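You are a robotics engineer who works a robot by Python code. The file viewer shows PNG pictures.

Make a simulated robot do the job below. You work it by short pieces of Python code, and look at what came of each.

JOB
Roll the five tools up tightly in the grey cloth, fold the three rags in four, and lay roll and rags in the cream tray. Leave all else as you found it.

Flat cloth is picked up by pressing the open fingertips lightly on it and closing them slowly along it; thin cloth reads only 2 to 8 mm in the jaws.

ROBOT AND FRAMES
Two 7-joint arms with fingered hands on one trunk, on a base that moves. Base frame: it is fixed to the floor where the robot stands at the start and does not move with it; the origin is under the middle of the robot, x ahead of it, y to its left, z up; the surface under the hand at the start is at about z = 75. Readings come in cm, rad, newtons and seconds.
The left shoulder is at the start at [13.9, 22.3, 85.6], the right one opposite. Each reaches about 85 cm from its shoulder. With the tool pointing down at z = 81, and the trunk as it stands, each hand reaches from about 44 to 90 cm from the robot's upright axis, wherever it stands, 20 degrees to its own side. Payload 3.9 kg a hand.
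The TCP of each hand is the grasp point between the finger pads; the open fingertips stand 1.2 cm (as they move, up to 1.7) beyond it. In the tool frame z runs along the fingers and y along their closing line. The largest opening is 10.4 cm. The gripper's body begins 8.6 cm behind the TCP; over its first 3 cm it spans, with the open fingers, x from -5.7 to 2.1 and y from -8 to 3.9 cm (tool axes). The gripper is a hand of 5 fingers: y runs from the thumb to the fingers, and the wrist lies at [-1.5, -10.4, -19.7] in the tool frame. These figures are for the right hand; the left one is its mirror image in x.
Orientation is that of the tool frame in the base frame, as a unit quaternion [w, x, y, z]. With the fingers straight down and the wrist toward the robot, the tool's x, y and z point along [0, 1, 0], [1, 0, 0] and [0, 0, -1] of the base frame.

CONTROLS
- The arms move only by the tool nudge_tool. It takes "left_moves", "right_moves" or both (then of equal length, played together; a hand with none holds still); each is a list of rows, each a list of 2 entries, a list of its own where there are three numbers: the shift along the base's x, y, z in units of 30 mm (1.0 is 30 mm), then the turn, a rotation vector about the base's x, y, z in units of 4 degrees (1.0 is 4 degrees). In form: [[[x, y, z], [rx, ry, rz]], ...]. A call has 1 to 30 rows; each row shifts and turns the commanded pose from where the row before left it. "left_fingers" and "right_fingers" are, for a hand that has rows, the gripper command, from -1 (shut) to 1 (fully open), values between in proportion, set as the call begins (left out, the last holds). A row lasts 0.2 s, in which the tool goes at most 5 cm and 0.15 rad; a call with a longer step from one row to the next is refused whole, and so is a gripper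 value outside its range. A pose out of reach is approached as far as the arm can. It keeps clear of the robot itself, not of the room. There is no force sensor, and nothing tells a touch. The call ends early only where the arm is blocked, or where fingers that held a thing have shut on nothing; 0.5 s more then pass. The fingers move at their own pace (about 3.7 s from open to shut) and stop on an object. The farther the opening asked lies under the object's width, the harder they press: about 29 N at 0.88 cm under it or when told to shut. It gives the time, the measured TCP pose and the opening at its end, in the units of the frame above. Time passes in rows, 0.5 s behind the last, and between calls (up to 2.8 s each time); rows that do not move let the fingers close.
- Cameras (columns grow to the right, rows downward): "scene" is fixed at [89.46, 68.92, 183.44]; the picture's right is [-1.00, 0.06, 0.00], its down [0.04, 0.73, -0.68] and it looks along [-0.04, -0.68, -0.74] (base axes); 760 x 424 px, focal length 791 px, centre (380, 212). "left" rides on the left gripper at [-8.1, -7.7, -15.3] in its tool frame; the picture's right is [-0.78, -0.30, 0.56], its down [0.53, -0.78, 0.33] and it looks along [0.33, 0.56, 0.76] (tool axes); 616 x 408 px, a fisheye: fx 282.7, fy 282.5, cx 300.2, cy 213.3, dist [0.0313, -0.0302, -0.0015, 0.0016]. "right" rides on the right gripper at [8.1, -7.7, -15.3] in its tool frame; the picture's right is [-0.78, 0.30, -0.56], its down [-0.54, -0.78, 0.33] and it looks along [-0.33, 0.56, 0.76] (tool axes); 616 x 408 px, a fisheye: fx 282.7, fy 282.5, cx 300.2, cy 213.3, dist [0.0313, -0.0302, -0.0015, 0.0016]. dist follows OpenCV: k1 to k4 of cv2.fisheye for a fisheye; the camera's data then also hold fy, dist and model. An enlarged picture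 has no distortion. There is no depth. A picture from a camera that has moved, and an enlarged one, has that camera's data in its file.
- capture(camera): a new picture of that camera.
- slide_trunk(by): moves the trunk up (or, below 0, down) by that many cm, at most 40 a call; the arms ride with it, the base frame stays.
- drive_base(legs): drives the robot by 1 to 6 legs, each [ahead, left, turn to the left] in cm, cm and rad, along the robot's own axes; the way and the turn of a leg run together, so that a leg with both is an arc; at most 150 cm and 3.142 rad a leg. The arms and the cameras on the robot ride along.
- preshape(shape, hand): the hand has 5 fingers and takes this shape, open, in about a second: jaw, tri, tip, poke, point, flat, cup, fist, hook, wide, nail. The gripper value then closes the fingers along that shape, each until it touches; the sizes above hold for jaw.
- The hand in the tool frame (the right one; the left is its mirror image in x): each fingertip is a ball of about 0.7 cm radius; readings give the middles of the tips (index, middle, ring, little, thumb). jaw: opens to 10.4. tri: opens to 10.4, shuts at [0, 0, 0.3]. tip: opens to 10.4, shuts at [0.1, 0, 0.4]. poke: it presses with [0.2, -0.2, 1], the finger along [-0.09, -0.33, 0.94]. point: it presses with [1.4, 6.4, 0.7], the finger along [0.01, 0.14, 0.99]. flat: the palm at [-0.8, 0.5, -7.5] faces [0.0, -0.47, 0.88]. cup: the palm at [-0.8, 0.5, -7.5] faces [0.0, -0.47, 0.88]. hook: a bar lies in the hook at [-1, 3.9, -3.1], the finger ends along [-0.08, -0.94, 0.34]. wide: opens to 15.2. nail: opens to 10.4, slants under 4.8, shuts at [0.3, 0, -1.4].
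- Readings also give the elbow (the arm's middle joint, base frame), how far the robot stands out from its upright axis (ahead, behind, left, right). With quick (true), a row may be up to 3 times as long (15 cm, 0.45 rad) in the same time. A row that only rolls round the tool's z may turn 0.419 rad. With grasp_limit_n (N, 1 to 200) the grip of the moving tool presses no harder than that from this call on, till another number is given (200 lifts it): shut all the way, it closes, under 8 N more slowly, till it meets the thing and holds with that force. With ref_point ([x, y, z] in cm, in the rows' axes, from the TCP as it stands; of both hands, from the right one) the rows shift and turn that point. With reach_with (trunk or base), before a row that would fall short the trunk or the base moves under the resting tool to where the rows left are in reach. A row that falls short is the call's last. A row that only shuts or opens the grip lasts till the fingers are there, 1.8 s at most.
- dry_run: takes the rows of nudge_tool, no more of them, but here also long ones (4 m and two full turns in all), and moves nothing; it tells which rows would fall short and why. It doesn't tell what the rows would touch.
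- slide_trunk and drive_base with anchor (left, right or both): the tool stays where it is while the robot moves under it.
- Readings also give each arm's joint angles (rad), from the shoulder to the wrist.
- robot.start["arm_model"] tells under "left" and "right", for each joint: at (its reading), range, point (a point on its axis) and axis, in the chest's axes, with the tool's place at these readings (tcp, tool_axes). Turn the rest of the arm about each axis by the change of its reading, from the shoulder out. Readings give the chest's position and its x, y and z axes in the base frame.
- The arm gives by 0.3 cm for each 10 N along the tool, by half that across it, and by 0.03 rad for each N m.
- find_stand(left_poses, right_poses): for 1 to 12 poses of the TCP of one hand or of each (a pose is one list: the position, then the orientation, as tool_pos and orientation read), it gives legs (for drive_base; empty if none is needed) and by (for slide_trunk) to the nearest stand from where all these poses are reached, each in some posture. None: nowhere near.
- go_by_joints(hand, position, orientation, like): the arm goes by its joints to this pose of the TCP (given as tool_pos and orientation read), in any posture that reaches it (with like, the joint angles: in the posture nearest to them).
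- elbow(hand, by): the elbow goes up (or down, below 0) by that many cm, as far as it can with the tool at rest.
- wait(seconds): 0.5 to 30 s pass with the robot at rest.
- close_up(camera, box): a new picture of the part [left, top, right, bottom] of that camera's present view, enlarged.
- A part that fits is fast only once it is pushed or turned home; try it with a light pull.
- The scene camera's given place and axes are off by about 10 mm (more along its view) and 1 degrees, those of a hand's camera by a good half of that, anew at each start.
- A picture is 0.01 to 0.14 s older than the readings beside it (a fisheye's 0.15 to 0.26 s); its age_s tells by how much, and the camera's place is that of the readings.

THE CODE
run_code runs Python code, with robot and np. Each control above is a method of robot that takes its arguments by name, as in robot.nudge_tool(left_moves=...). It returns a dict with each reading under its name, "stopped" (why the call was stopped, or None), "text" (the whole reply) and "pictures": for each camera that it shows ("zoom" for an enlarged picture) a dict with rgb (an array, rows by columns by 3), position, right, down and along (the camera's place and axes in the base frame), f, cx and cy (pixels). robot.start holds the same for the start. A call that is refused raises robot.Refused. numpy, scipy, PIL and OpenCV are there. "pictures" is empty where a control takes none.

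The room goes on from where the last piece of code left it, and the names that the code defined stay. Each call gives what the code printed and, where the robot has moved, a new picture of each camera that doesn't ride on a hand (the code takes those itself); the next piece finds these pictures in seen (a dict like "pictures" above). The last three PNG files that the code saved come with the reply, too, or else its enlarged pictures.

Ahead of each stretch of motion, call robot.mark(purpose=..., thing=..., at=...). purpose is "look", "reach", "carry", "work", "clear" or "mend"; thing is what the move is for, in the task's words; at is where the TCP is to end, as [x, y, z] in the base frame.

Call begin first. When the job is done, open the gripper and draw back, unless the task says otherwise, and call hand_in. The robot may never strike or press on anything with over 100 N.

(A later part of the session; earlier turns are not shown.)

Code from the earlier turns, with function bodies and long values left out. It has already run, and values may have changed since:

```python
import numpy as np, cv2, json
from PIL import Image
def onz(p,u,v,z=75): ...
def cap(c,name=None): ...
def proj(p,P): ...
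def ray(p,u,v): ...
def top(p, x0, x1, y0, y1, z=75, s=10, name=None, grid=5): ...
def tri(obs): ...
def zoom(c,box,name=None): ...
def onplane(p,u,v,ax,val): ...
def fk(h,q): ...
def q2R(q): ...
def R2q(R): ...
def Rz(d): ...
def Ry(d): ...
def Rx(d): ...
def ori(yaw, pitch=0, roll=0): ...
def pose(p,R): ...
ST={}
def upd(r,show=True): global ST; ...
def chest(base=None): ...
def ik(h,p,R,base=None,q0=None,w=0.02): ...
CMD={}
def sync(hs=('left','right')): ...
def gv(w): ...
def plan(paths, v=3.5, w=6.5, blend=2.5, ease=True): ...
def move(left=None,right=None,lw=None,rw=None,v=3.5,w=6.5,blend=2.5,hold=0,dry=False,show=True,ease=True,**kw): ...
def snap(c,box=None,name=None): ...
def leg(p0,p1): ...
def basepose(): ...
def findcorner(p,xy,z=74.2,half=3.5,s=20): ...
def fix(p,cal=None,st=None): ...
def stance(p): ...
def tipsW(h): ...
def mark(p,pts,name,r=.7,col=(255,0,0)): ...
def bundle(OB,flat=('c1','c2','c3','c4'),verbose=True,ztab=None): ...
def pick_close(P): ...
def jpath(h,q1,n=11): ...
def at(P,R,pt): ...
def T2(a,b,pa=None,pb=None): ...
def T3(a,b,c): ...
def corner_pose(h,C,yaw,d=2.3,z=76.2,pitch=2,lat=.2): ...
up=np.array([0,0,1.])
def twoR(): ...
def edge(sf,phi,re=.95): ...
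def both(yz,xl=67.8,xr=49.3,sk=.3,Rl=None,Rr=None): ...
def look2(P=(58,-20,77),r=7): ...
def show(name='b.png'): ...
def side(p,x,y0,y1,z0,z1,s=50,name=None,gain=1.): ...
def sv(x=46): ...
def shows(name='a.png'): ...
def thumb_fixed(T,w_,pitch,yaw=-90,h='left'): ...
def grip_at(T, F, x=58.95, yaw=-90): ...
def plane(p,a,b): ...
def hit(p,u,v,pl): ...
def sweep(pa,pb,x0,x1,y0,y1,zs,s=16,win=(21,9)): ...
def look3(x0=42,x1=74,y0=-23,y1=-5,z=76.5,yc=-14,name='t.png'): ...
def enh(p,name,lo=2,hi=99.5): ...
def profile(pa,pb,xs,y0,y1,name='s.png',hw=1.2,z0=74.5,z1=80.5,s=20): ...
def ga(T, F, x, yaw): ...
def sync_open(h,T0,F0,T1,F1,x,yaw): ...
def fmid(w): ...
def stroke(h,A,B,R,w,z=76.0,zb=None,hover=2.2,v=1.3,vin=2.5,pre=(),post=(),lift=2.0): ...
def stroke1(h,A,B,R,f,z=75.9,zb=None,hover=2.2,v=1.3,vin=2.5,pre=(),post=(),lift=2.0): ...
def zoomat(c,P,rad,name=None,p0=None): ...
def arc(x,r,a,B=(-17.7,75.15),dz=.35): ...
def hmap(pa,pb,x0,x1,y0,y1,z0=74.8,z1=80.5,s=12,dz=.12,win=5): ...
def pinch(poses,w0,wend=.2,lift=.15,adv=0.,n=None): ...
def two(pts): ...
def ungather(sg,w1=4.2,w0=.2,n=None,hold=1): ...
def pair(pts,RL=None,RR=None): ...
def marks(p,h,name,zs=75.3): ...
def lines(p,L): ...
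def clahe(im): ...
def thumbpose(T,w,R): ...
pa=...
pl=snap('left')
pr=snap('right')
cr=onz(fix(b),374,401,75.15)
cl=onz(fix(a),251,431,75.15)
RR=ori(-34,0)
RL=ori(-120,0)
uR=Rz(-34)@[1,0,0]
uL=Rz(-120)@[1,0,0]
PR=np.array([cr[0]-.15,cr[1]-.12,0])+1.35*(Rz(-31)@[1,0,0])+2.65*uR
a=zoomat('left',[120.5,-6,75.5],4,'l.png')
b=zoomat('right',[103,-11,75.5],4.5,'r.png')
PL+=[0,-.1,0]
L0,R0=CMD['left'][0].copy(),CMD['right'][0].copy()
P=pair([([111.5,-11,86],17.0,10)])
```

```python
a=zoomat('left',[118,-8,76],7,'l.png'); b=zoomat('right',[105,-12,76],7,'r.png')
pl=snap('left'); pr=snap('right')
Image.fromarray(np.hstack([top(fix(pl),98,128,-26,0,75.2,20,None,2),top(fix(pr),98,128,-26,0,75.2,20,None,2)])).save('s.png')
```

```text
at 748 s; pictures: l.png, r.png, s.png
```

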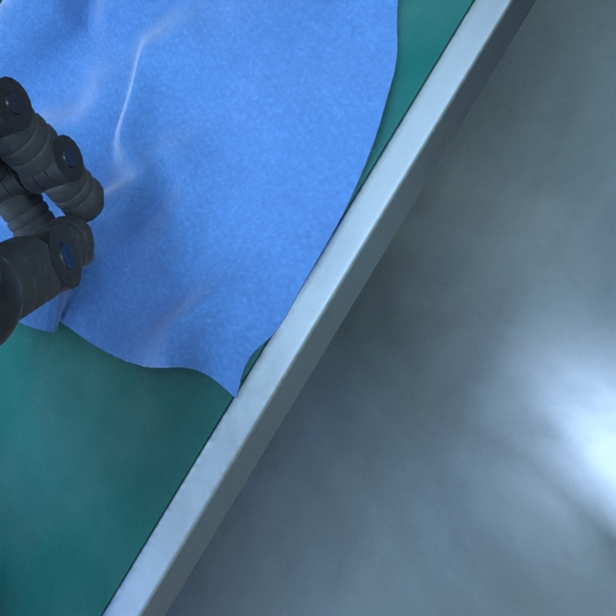

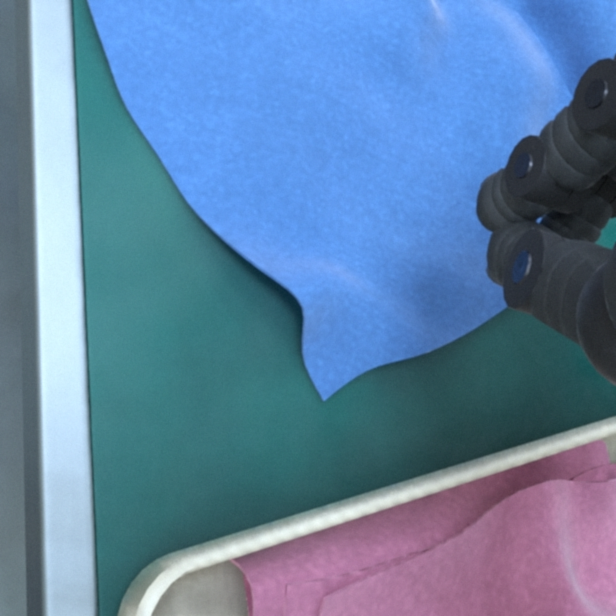

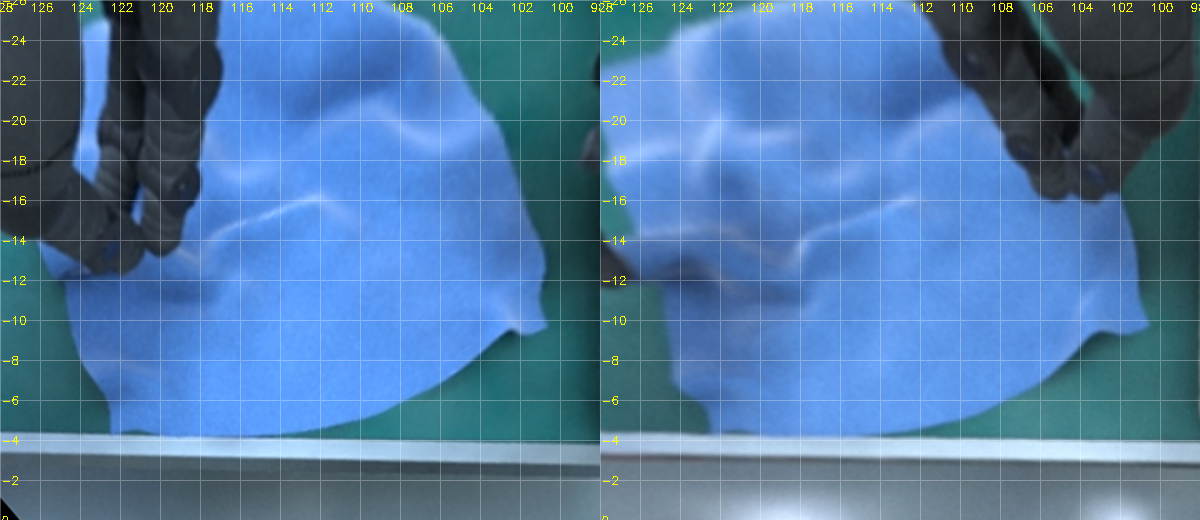

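```python
cr=onz(fix(b),324,401,75.15); cl=onz(fix(a),236,398,75.15); print(cr,cl)
RR=ori(-32,0); RL=ori(-124,0)
uR=Rz(-32)@[1,0,0]; uL=Rz(-124)@[1,0,0]
PR=np.array([cr[0]-.15,cr[1]-.15,0])+1.05*uR+2.8*uR; PR[2]=76.1
PL=np.array([cl[0]+.05,cl[1]-.14,0])+1.05*uL+2.8*uL; PL[2]=75.97
robot.mark(purpose='mend',thing='blue rag: pinch the two corners anew',at=PL.tolist())
move(left=[(PL+1.7*up,RL)],right=[(PR+1.7*up,RR)],v=.8,lw=4.2,rw=4.2)
a=zoomat('left',[120.5,-7,75.5],4,'l.png'); b=zoomat('right',[103,-11,75.5],4.5,'r.png'); marks(a,'left','l.png',75.2); marks(b,'right','r.png',75.2)
print(tipsW('left')[[0,1,4]],tipsW('right')[[0,1,4]])
```

```text
[100.47  -9.79  75.15] [122.51  -4.19  75.15]
t 750.6 left [120.42, -7.5, 77.64] err [ 0.01  0.02 -0.03] [-0.2 -0.2  0. ] w 4.27 q [ 1.2  1.6 -1.6  1.9  1.7 -0.5 -0.4] el [135.3, 26.2, 111.3]
t 750.6 right [103.58, -11.96, 77.81] err [-0.    0.02  0.01] [-0.1 -0.1 -0.1] w 4.2 q [ 1.3 -0.1 -1.6  1.3  0.9 -0.9  0.5] el [64.0, -1.9, 100.0]
[[118.11  -9.31  77.24]
 [119.58 -10.32  77.23]
 [121.92  -5.13  77.38]] [[106.42 -12.67  77.41]
 [105.43 -14.2   77.44]
 [101.17 -10.42  77.52]]
at 751 s; pictures: scene, l.png, r.png
```

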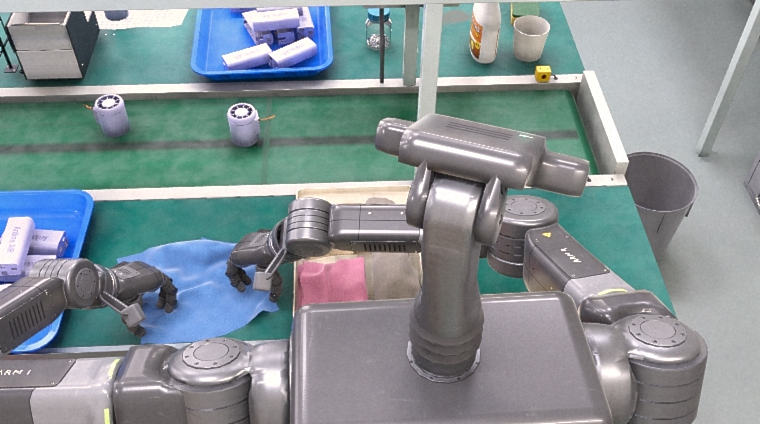

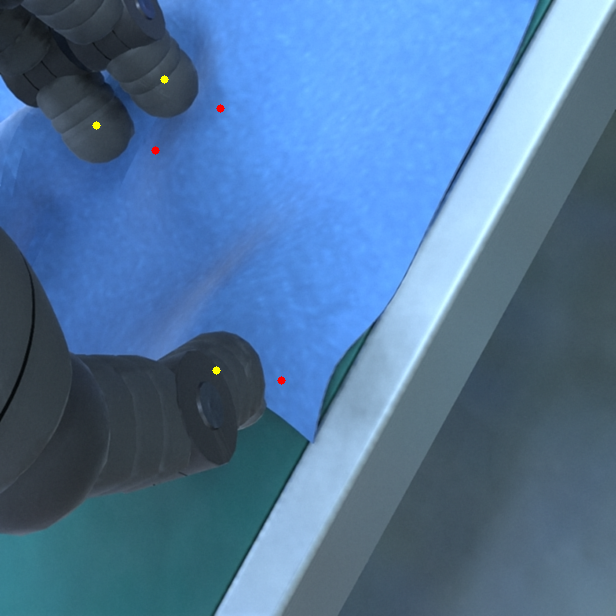

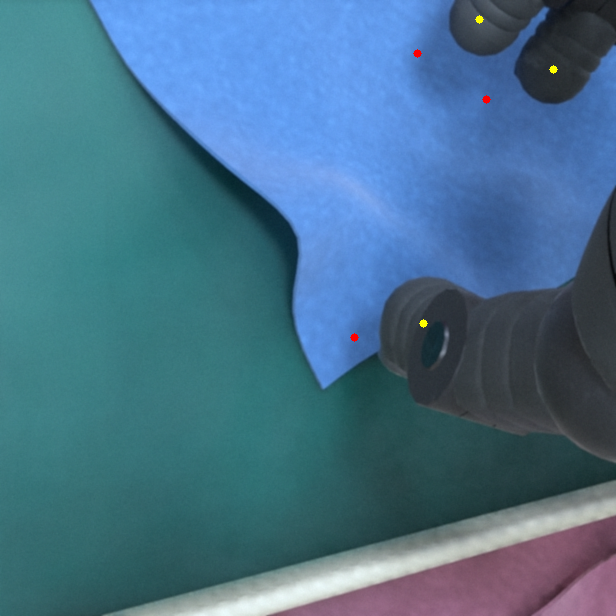

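```python
RR=ori(-32,1.3); RL=ori(-124,1.8)
PR[2]=75.92; PL[2]=75.93; PR+=[.08,-.05,0]; PL+=[-.05,-.08,0]
move(left=[(PL,RL)],right=[(PR,RR)],v=.8)
print(tipsW('left')[[0,1,4]],tipsW('right')[[0,1,4]])
pinch({'left':0,'right':0},4.25,wend=.1,adv=.4)
a=zoomat('left',[120.5,-7,75.8],4.5,'l.png'); b=zoomat('right',[103.5,-11.5,75.8],4.5,'r.png')
print(ST['left_fingertips'],ST['right_fingertips'])
```

```text
t 751.9 left [120.33, -7.55, 76.27] err [-0.03  0.05  0.34] [-0.1 -0.4  0. ] w 4.33 q [ 1.2  1.6 -1.6  1.9  1.7 -0.4 -0.5] el [135.3, 25.8, 111.0]
t 751.9 right [103.69, -11.99, 76.25] err [0.03 0.04 0.33] [ 0.1  0.3 -0.1] w 4.26 q [ 1.2 -0.1 -1.6  1.3  0.8 -0.9  0.5] el [64.1, -1.4, 99.0]
[[118.01  -9.37  75.95]
 [119.49 -10.38  75.94]
 [121.82  -5.19  75.93]] [[106.53 -12.7   75.9 ]
 [105.55 -14.23  75.92]
 [101.23 -10.53  75.92]]
left [120.09, -7.88, 76.14] w 0.12 gaps [0.98 1.14] None
right [104.03, -12.17, 76.23] w 0.0 gaps [1.29 1.39] None
[[-0.64, -0.53, 0.13], [0.98, -0.37, 0.23], [2.51, -0.58, -6.54], [3.71, -0.43, -7.03], [-0.15, -1.51, 0.08]] [[0.68, -0.31, 0.18], [-0.73, -0.21, 0.28], [-2.59, -0.56, -6.56], [-3.71, -0.58, -7.03], [0.02, -1.6, 0.3]]
at 756 s; pictures: scene, l.png, r.png
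```

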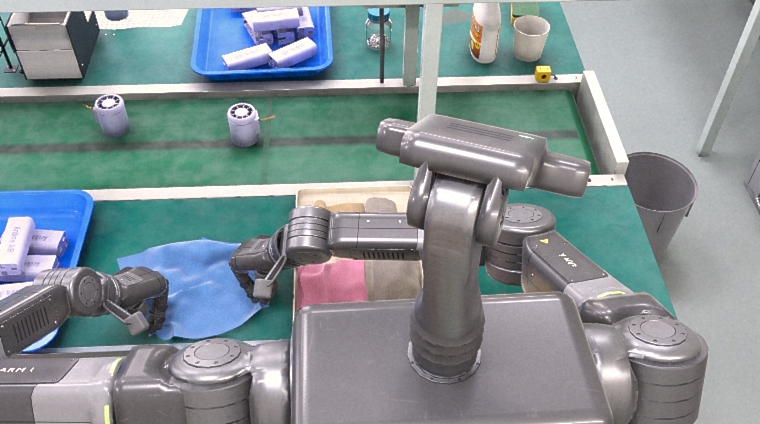

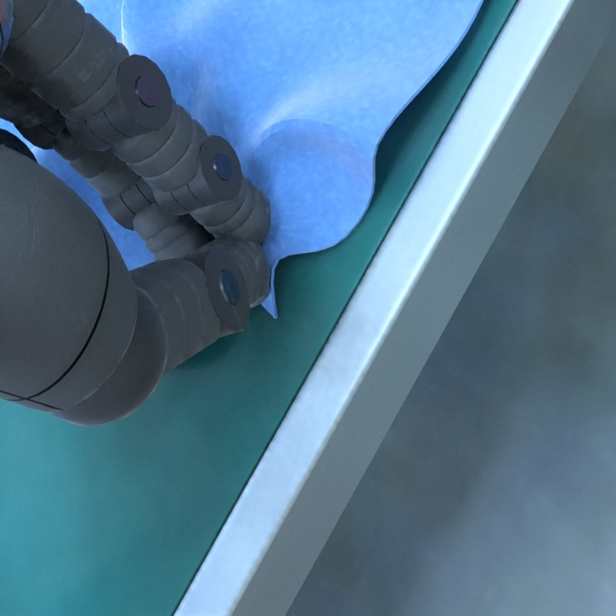

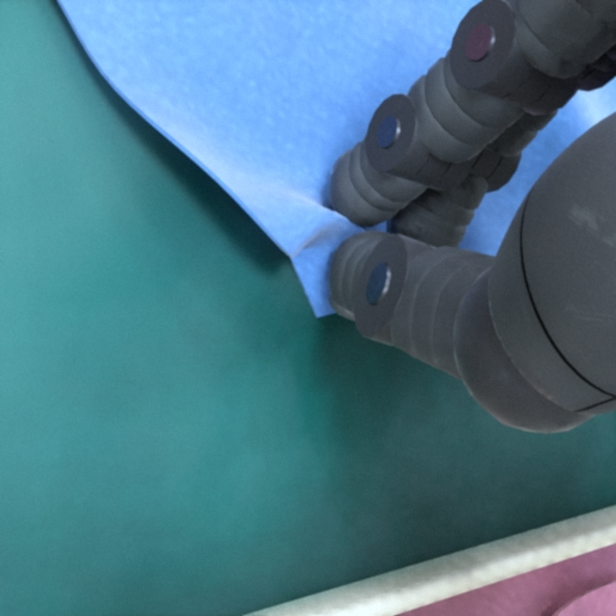

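```python
L0,R0=CMD['left'][0].copy(),CMD['right'][0].copy()
try: move(left=[(L0+2.0*up,None)],right=[(R0+2.0*up,None)],v=.5)
except RuntimeError as e: print(e)
a=zoomat('left',[120.5,-7,76.5],4.5,'l.png'); b=zoomat('right',[103.5,-11.5,76.5],4.5,'r.png'); c=snap('scene',[120,240,300,345],'s.png')
print(ST['left_fingertips'],ST['right_fingertips'])
```

```text
t 757.4 left [120.08, -7.96, 78.06] err [-0.06 -0.03 -0.02] [-0.2 -0.1  0. ] w 0.1 q [ 1.2  1.6 -1.6  1.9  1.7 -0.5 -0.4] el [135.4, 26.3, 111.3]
t 757.4 right [104.02, -12.23, 78.02] err [ 0.02  0.01 -0.05] [ 0.2 -0.1 -0.1] w 0.0 q [ 1.3 -0.1 -1.6  1.3  0.9 -0.9  0.6] el [64.0, -2.0, 100.1]
[[-0.68, -0.38, 0.2], [0.98, -0.37, 0.23], [2.51, -0.58, -6.54], [3.71, -0.43, -7.03], [-0.12, -1.39, 0.06]] [[0.68, -0.31, 0.18], [-0.73, -0.21, 0.28], [-2.59, -0.56, -6.56], [-3.71, -0.58, -7.03], [0.15, -1.58, 0.29]]
at 757 s; pictures: scene, l.png, r.png, s.png
```

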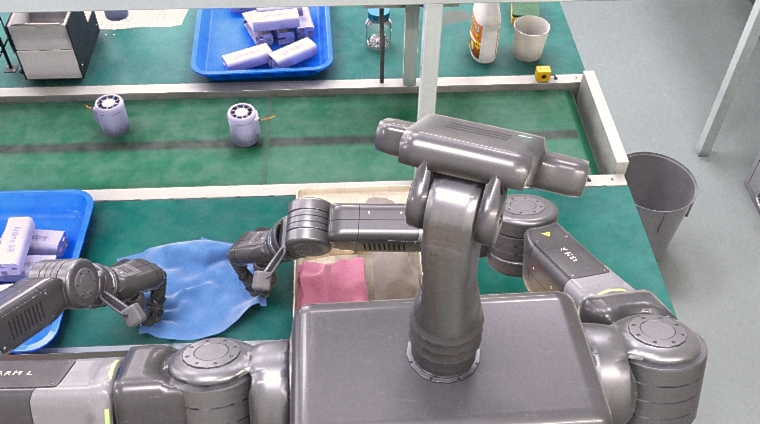

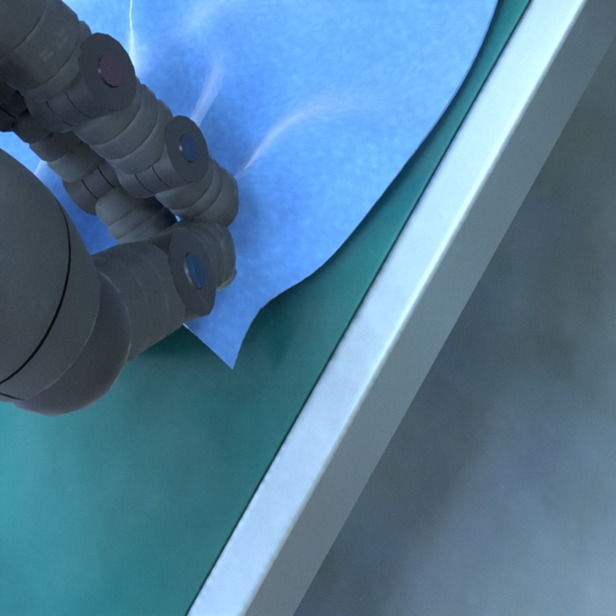

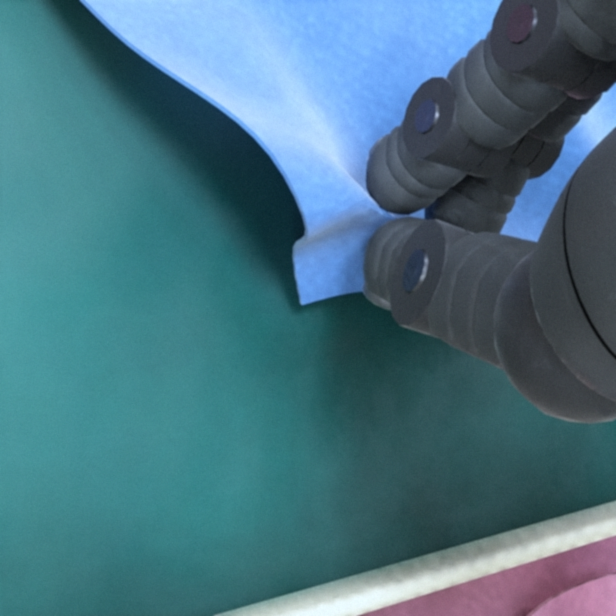

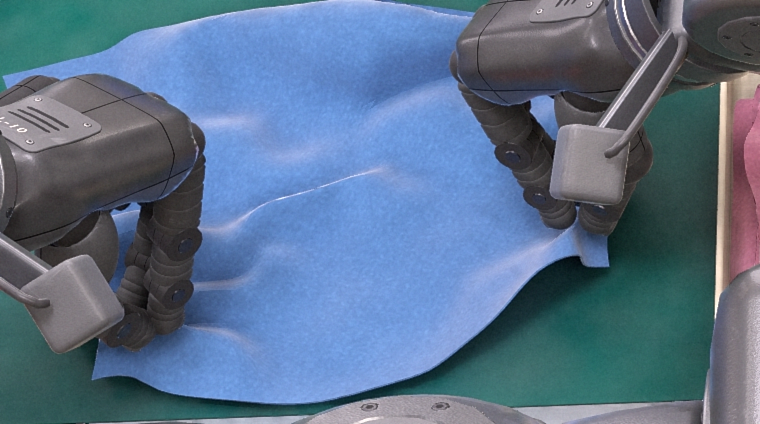

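```python
cl=onz(fix(a),233,369,75.15); print(cl,onz(fix(c),93,380,75.15),onz(fix(a),240,175,75.8),onz(fix(a),300,120,75.5),onz(fix(a),190,125,75.8))
RL=ori(-126,.8); uL=Rz(-126)@[1,0,0]
PL=np.array([cl[0],cl[1]-.05,0])+1.05*uL+3.2*uL; PL[2]=75.93
move(left=[(CMD['left'][0]+.8*up,None),(PL+2.6*up,RL)],v=.25,lw=5.0,ease=False)
a=zoomat('left',[120,-8.5,75.5],5,'l.png'); marks(a,'left','l.png',75.2); c=snap('scene',[120,270,210,345],'s.png')
print(tipsW('left')[[0,1,4]])
```

```text
[123.03  -6.26  75.15] [123.09  -6.06  75.15] [119.14  -8.22  75.8 ] [117.28  -7.66  75.5 ] [118.74 -10.34  75.8 ]
t 759.9 left [120.47, -9.76, 78.5] err [-0.06 -0.01 -0.03] [0.1 0.1 0.1] w 4.91 q [ 1.2  1.5 -1.6  1.8  1.8 -0.5 -0.5] el [135.2, 24.7, 110.7]
[[117.9  -11.84  78.16]
 [119.23 -12.83  78.11]
 [122.39  -7.13  78.12]]
at 760 s; pictures: scene, l.png, s.png
```

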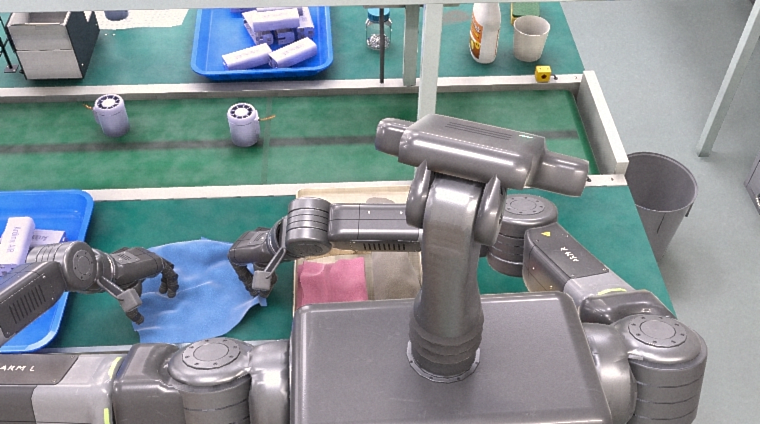

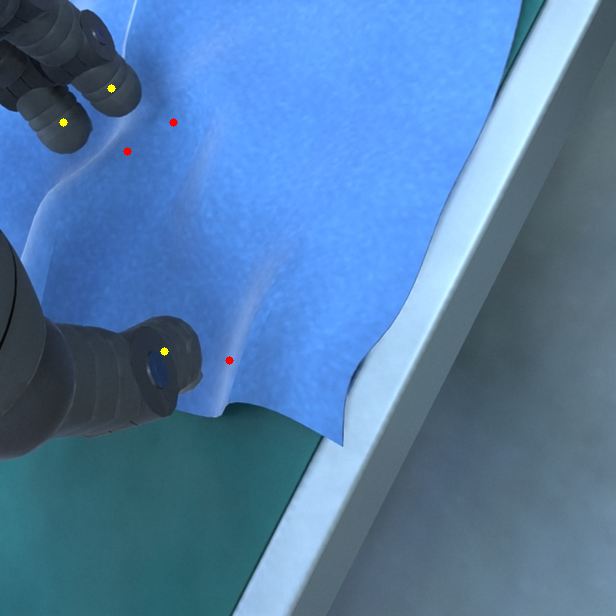

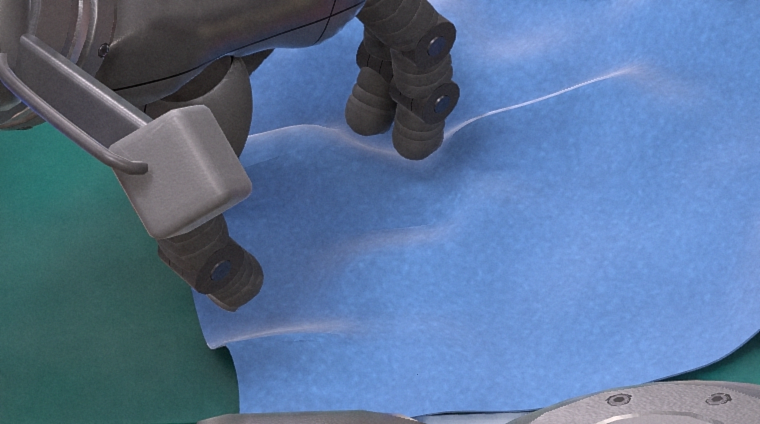

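```python
cl=onz(fix(a),343,446,75.15); print(cl)
RL=ori(-124,.8); uL=Rz(-124)@[1,0,0]
PL=np.array([cl[0],cl[1]-.05,0])+1.25*uL+3.2*uL; PL[2]=75.95
move(left=[(PL+2.3*up,RL),(PL,RL)],v=[1.2,.8],blend=.3)
print(tipsW('left')[[0,1,4]])
a0=zoomat('left',[120.5,-7,75.5],5,'s.png')
pinch({'left':0},4.95,wend=.1,adv=-.6,lift=.1)
print(ST['left_fingertips'])
a=zoomat('left',[120.5,-7,75.8],4.5,'l.png'); b=zoomat('right',[120,-7,76],4,'r.png')
```

```text
[122.47  -3.93  75.15]
t 761.5 left [119.99, -7.7, 76.27] err [ 0.   -0.03  0.32] [ 0.2 -0.1  0. ] w 4.97 q [ 1.1  1.5 -1.6  1.9  1.7 -0.4 -0.4] el [135.3, 25.4, 110.8]
[[117.49  -9.87  75.93]
 [118.86 -10.81  75.87]
 [121.82  -5.    75.9 ]]
left [120.25, -7.33, 76.21] w 0.0 gaps [1.06 1.01] None
[[-0.78, -0.51, 0.1], [1.08, -0.56, 0.13], [2.47, -0.33, -6.53], [3.74, -0.48, -7.05], [-0.06, -1.57, 0.18]]
at 766 s; pictures: scene, s.png, l.png, r.png
```

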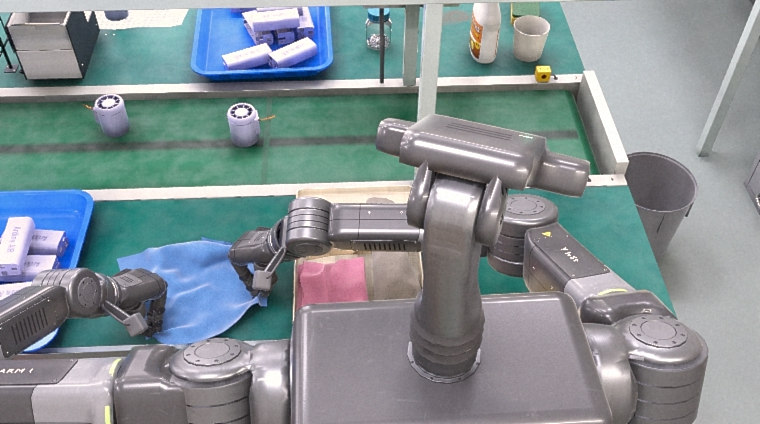

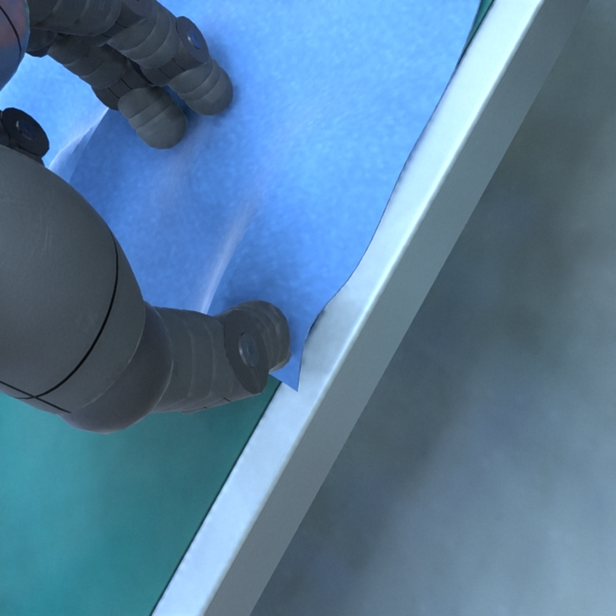

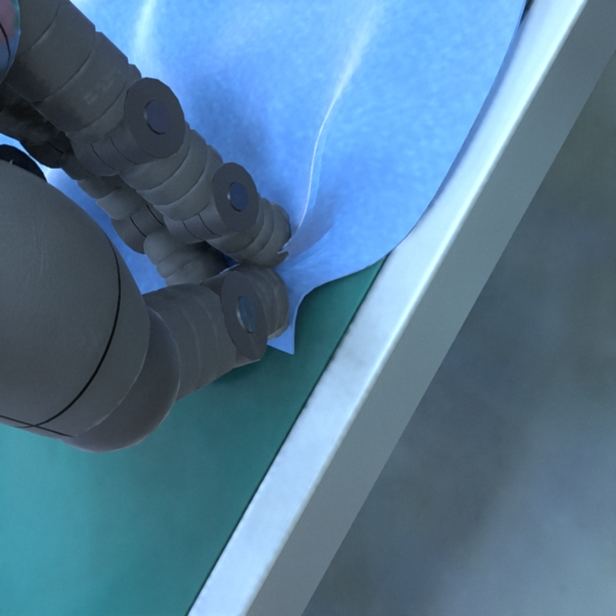

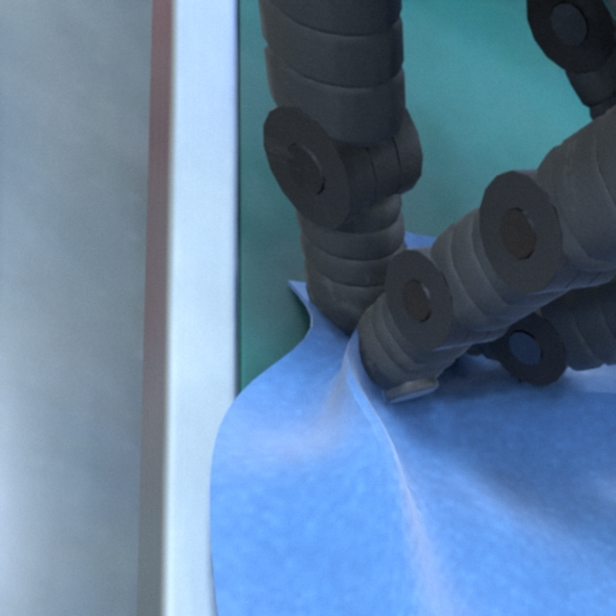

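```python
robot.mark(purpose='carry',thing='blue rag: to the free bench for the first fold',at=[63,1.5,100])
L0,R0=CMD['left'][0].copy(),CMD['right'][0].copy(); print(L0,R0,np.linalg.norm(L0-R0))
RLh,RRh=ori(-137,3),ori(-45,3)
P=pair([([111.8,-11.5,86],16.6,13)])
try: move(left=[(L0+2*up,None)]+P['left'],right=[(R0,None)]+P['right'],v=[.7,1.4],blend=.6)
except RuntimeError as e: print(e)
print(ST['left_fingertips'],ST['right_fingertips'])
a=snap('left',None,'l.png'); b=snap('right',None,'r.png'); c=snap('scene',[100,200,320,345],'s.png')
```

```text
[120.32  -7.18  76.05] [104.   -12.24  78.07] 17.205337294419223
t 767.9 left [119.93, -9.66, 85.95] err [ 0.04 -0.03 -0.05] [-0.1  0.1  0. ] w 0.0 q [ 1.2  1.6 -1.4  2.   1.8 -0.7 -0.4] el [135.4, 27.5, 112.3]
t 767.9 right [103.71, -13.41, 85.92] err [-0.   -0.04 -0.08] [ 0.  -0.  -0.1] w 0.0 q [ 1.4 -0.1 -1.5  1.4  0.9 -1.   0.5] el [63.1, -3.3, 103.6]
[[-0.78, -0.51, 0.1], [1.08, -0.56, 0.13], [2.47, -0.33, -6.53], [3.74, -0.48, -7.05], [-0.06, -1.57, 0.18]] [[0.68, -0.31, 0.18], [-0.73, -0.21, 0.28], [-2.59, -0.56, -6.56], [-3.71, -0.58, -7.03], [0.15, -1.58, 0.29]]
at 768 s; pictures: scene, l.png, r.png, s.png
```

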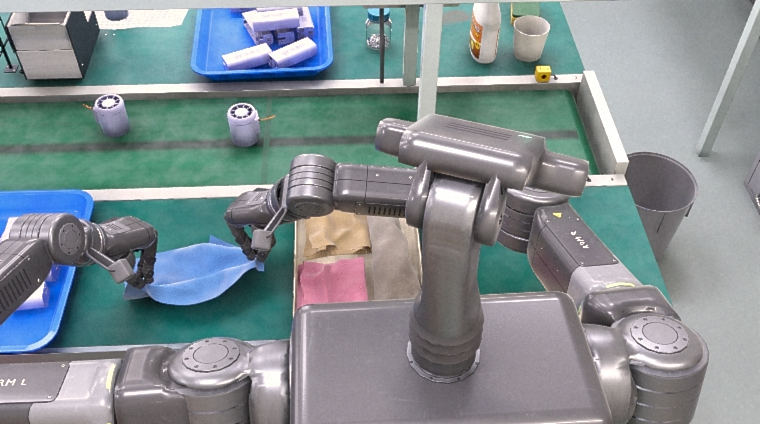

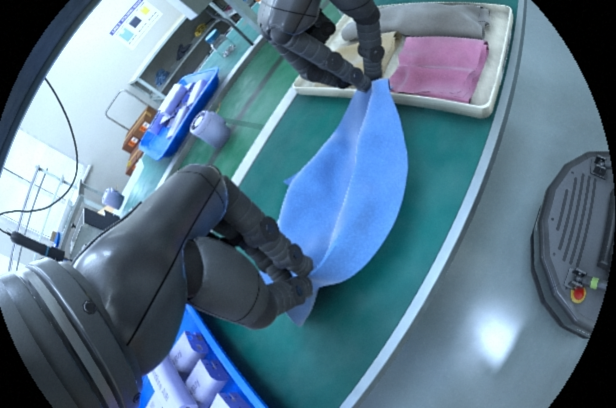

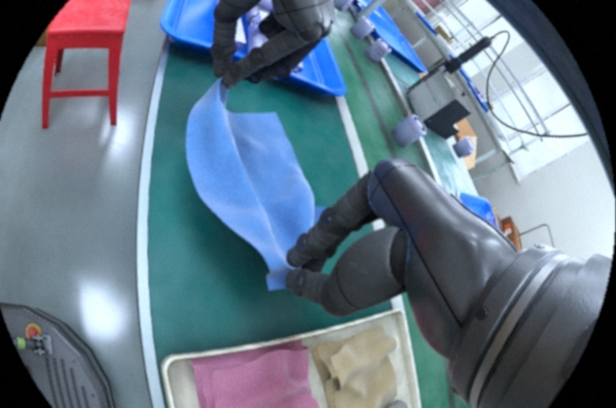

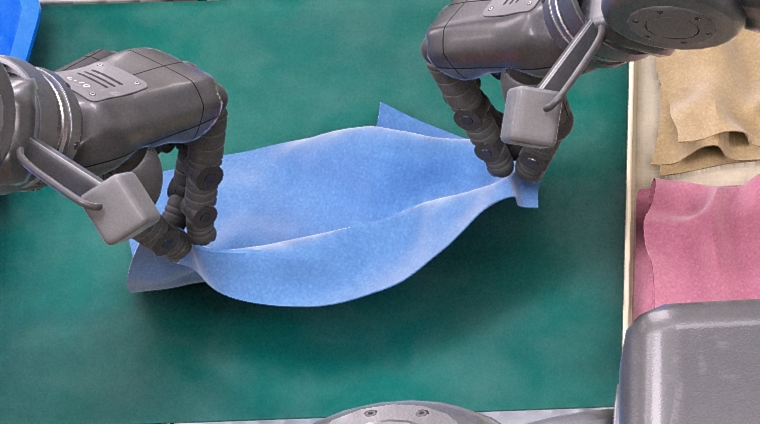

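```python
P=pair([([110.5,-13,96],16.9,7),([109,-13,105],17,0)])
try: move(**P,v=[2,2.2],blend=4)
except RuntimeError as e: print(e)
print(ST['left_fingertips'],ST['right_fingertips'])
a=snap('left',None,'l.png'); b=snap('right',None,'r.png'); c=snap('scene',[110,110,340,320],'s.png')
```

```text
t 770.7 left [117.48, -13.06, 104.97] err [-0.02 -0.06 -0.03] [0.  0.1 0.4] w 0.0 q [ 1.6  1.4 -1.2  1.8  1.9 -1.3 -0.4] el [134.6, 20.8, 113.0]
t 770.7 right [100.51, -13.13, 104.91] err [ 0.01 -0.13 -0.09] [0. 0. 0.] w 0.0 q [ 1.9 -0.  -1.5  1.5  1.3 -1.1  0.9] el [60.9, -3.3, 121.6]
[[-0.78, -0.51, 0.1], [1.08, -0.56, 0.13], [2.47, -0.33, -6.53], [3.74, -0.48, -7.05], [-0.06, -1.57, 0.18]] [[0.83, -0.19, 0.33], [-0.86, -0.49, 0.04], [-2.59, -0.56, -6.56], [-3.71, -0.58, -7.03], [0.06, -1.22, 0.21]]
at 771 s; pictures: scene, l.png, r.png, s.png
```

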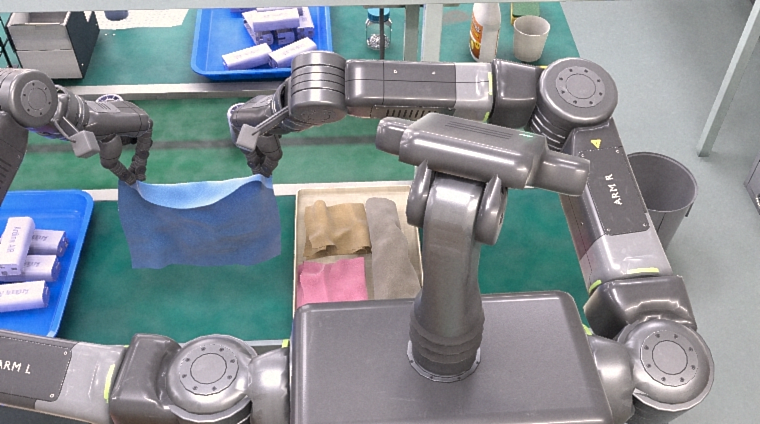

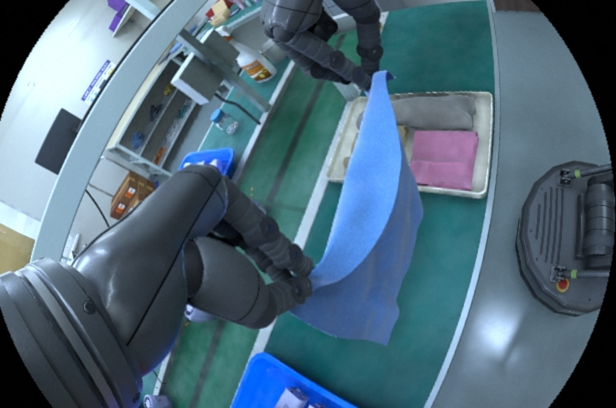

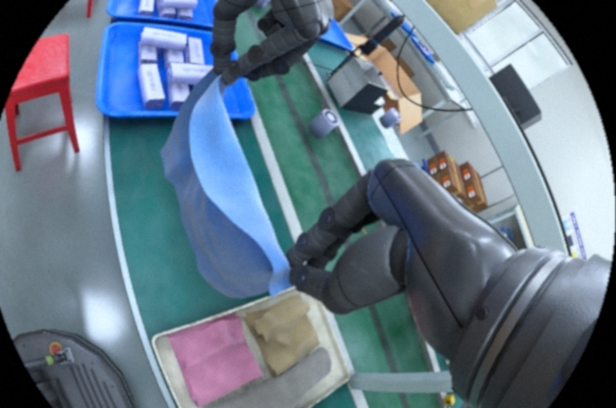

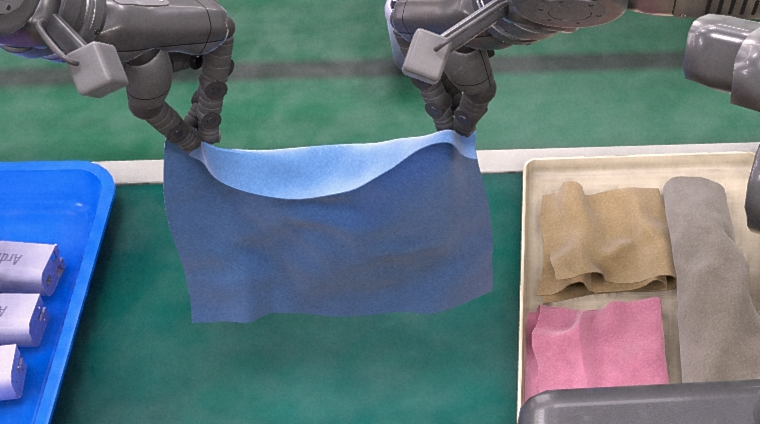

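```python
b2=snap('right',[240,220,340,320],'r.png'); a2=snap('left',[345,45,415,115],'l.png')
print(tri([(fix(a),388,345),(fix(c),192,323)]))
```

```text
(array([122.56, -10.6 ,  86.09]), [0.09, 0.09])
at 773 s; pictures: r.png, l.png
```

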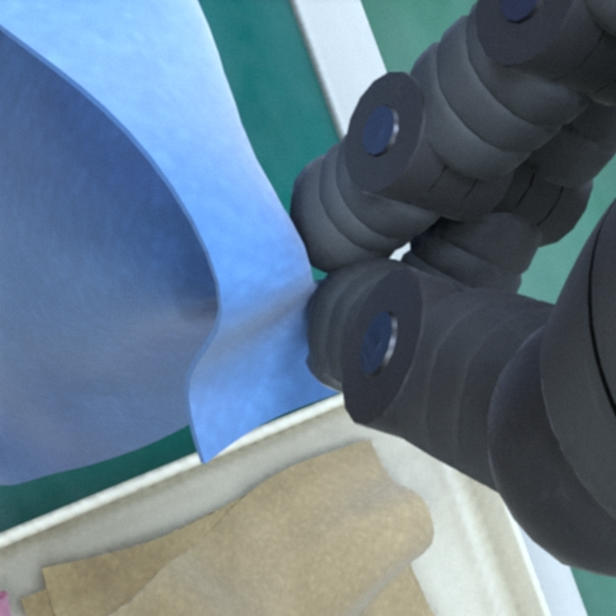

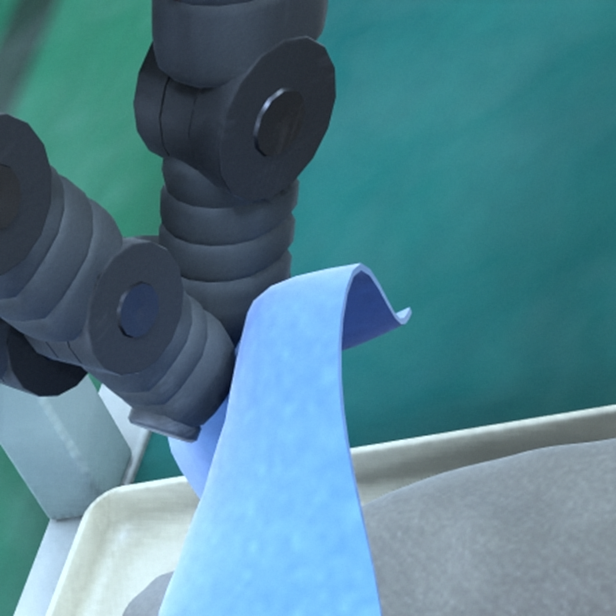

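```python
P=pair([([58,-7,104.5],16.7,0),([54,1.8,100],16.7,0),([54,1.8,92],16.7,0)])
move(**P,v=[2.8,2.0,1.8],blend=3.5,dry=True)
try: move(**P,v=[2.8,2.0,1.8],blend=3.5)
except RuntimeError as e: print(e)
print(ST['left_fingertips'],ST['right_fingertips'])
a=snap('left',None,'l.png'); b=snap('right',None,'r.png')
```

```text
dry 30 every row is in reach
left fingertips at the last pose, as now bent (base frame): [[62.3, 2.7, 91.8], [63.5, 1.4, 91.8], [64.6, 0.5, 98.5], [65.5, -0.2, 99.0], [63.5, 2.9, 91.6]]
right fingertips at the last pose, as now bent (base frame): [[46.0, 2.4, 91.6], [44.6, 1.5, 91.8], [43.2, 0.6, 98.4], [42.3, -0.2, 98.9], [44.8, 2.6, 91.7]]
t 780.3 left [62.36, 1.82, 91.9] err [ 0.01  0.02 -0.1 ] [-0. -0. -0.] w 0.0 q [ 1.7 -0.  -1.6  2.1  0.9 -1.3  1.4] el [99.2, -4.8, 112.9]
t 780.3 right [45.61, 1.72, 91.97] err [-0.04 -0.08 -0.03] [-0.1 -0.   0. ] w 0.0 q [ 1.7  1.9 -1.6  2.3  1.8 -0.9 -0.5] el [26.5, 37.3, 111.5]
[[-0.77, -0.48, 0.18], [1.08, -0.56, 0.13], [2.47, -0.33, -6.53], [3.74, -0.48, -7.05], [-0.06, -1.57, 0.18]] [[0.83, -0.19, 0.33], [-0.86, -0.49, 0.04], [-2.59, -0.56, -6.56], [-3.71, -0.58, -7.03], [0.06, -1.22, 0.21]]
at 781 s; pictures: scene, l.png, r.png
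```

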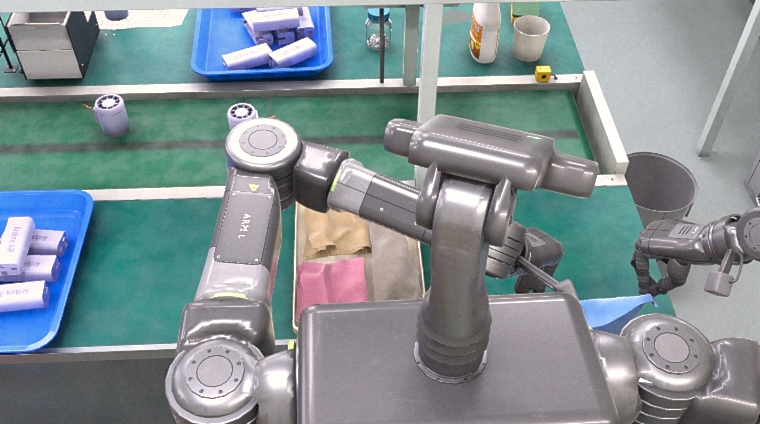

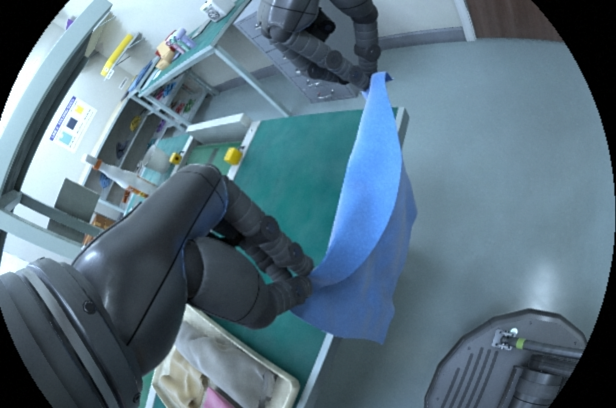

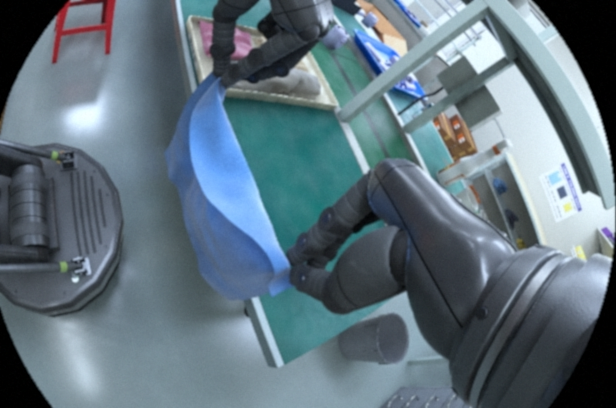

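```python
robot.mark(purpose='work',thing='blue rag: first fold',at=[62.4,-23,83.5])
P=pair([([54,-6,89.5],16.7,0),([54,-15.5,85.5],16.7,0),([54,-23,83.5],16.7,0)])
try: move(**P,v=[1.8,2.0,1.8],blend=3)
except RuntimeError as e: print(e)
a=snap('left',None,'l.png'); b=snap('right',None,'r.png')
print(ST['left_fingertips'],ST['right_fingertips'])
i1=top(fix(a),36,72,-30,0,75.2,18,None,2); i2=top(fix(b),36,72,-30,0,75.2,18,None,2)
Image.fromarray(np.hstack([i1,i2])).save('s.png')
```

```text
t 785.0 left [62.4, -22.94, 83.41] err [ 0.05  0.06 -0.09] [-0. -0. -0.] w 0.0 q [ 1.5 -0.  -1.7  1.2  1.1 -0.8  0.6] el [99.6, -4.5, 107.7]
t 785.0 right [45.67, -23.05, 83.4] err [ 0.02 -0.05 -0.1 ] [-0.  -0.1  0.1] w 0.0 q [ 1.6  1.1 -1.7  1.5  2.  -0.7 -0.7] el [29.1, 12.5, 110.5]
[[-0.77, -0.48, 0.18], [1.08, -0.56, 0.13], [2.47, -0.33, -6.53], [3.74, -0.48, -7.05], [-0.06, -1.57, 0.18]] [[0.83, -0.19, 0.33], [-0.86, -0.49, 0.04], [-2.59, -0.56, -6.56], [-3.71, -0.58, -7.03], [0.06, -1.22, 0.21]]
at 785 s; pictures: scene, l.png, r.png, s.png
```

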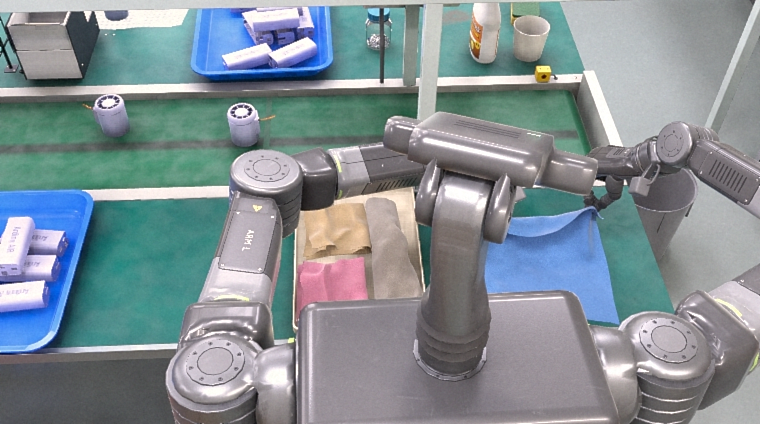

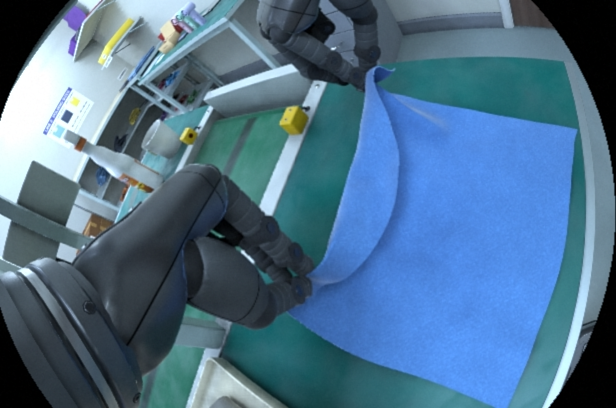

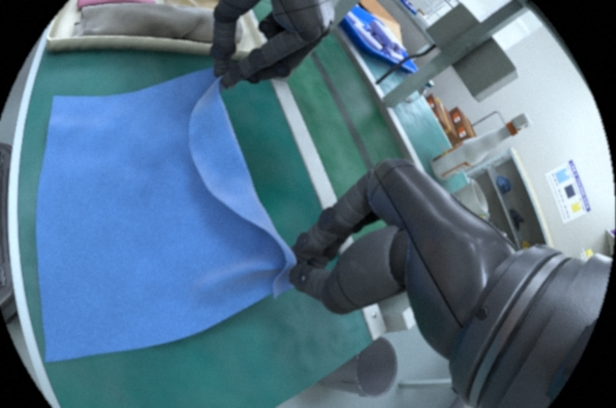

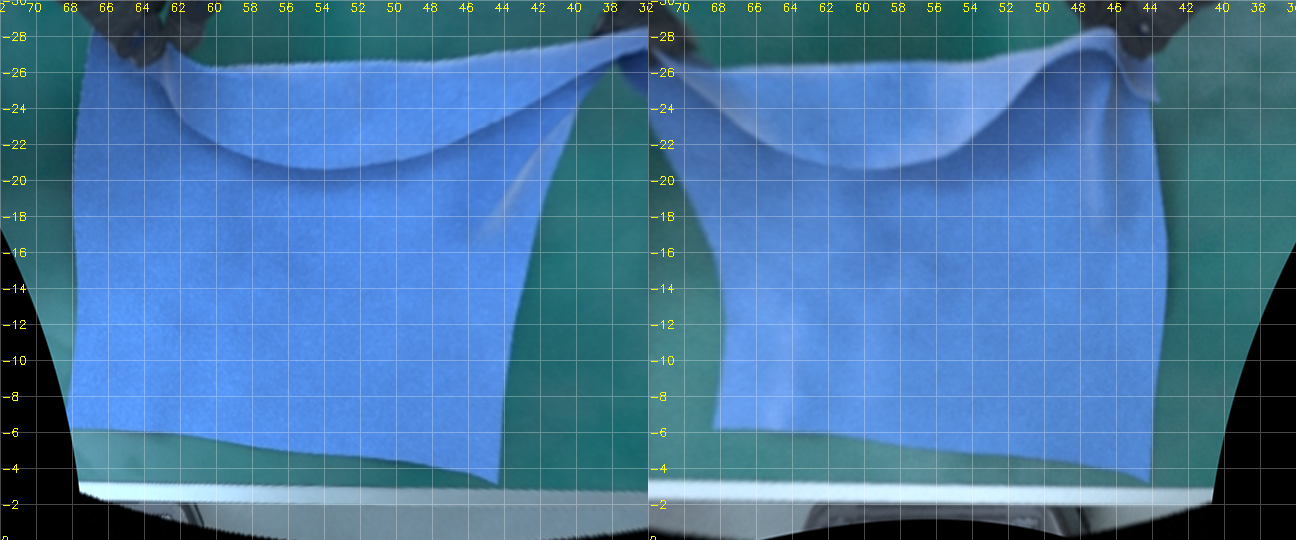

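```python
try: move(left=[([61.3,-24.4,83.3],ori(-131,3))],right=[([44.6,-27.4,83.5],ori(-42,3))],v=1.2)
except RuntimeError as e: print(e)
a=snap('left',None,'l.png'); b=snap('right',None,'r.png')
print(ST['left_fingertips'],ST['right_fingertips'])
i1=top(fix(a),36,72,-30,0,75.2,18,None,2); i2=top(fix(b),36,72,-30,0,75.2,18,None,2)
Image.fromarray(np.hstack([i1,i2])).save('s.png')
a2=snap('left',[255,220,375,340]); b2=snap('right',[230,210,340,320]); a3=snap('left',[345,35,425,115]); b3=snap('right',[185,35,265,115])
Image.fromarray(np.hstack([a2['rgb'],b3['rgb']])).save('l.png'); Image.fromarray(np.hstack([b2['rgb'],a3['rgb']])).save('r.png')
```

```text
t 786.4 left [61.32, -24.39, 83.16] err [ 0.02  0.01 -0.14] [-0.  -0.3 -0.1] w 0.0 q [ 1.5 -0.1 -1.6  1.1  1.  -0.9  0.7] el [97.5, -4.0, 106.2]
t 786.4 right [44.63, -27.47, 83.44] err [ 0.03 -0.07 -0.06] [ 0.  -0.  -0.2] w 0.0 q [ 1.5  1.  -1.7  1.2  2.1 -0.8 -0.9] el [31.6, 8.7, 109.4]
[[-0.77, -0.48, 0.18], [1.08, -0.56, 0.13], [2.47, -0.33, -6.53], [3.74, -0.48, -7.05], [-0.06, -1.57, 0.18]] [[0.83, -0.19, 0.33], [-0.86, -0.49, 0.04], [-2.59, -0.56, -6.56], [-3.71, -0.58, -7.03], [0.06, -1.22, 0.21]]
at 787 s; pictures: scene, s.png, l.png, r.png
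```

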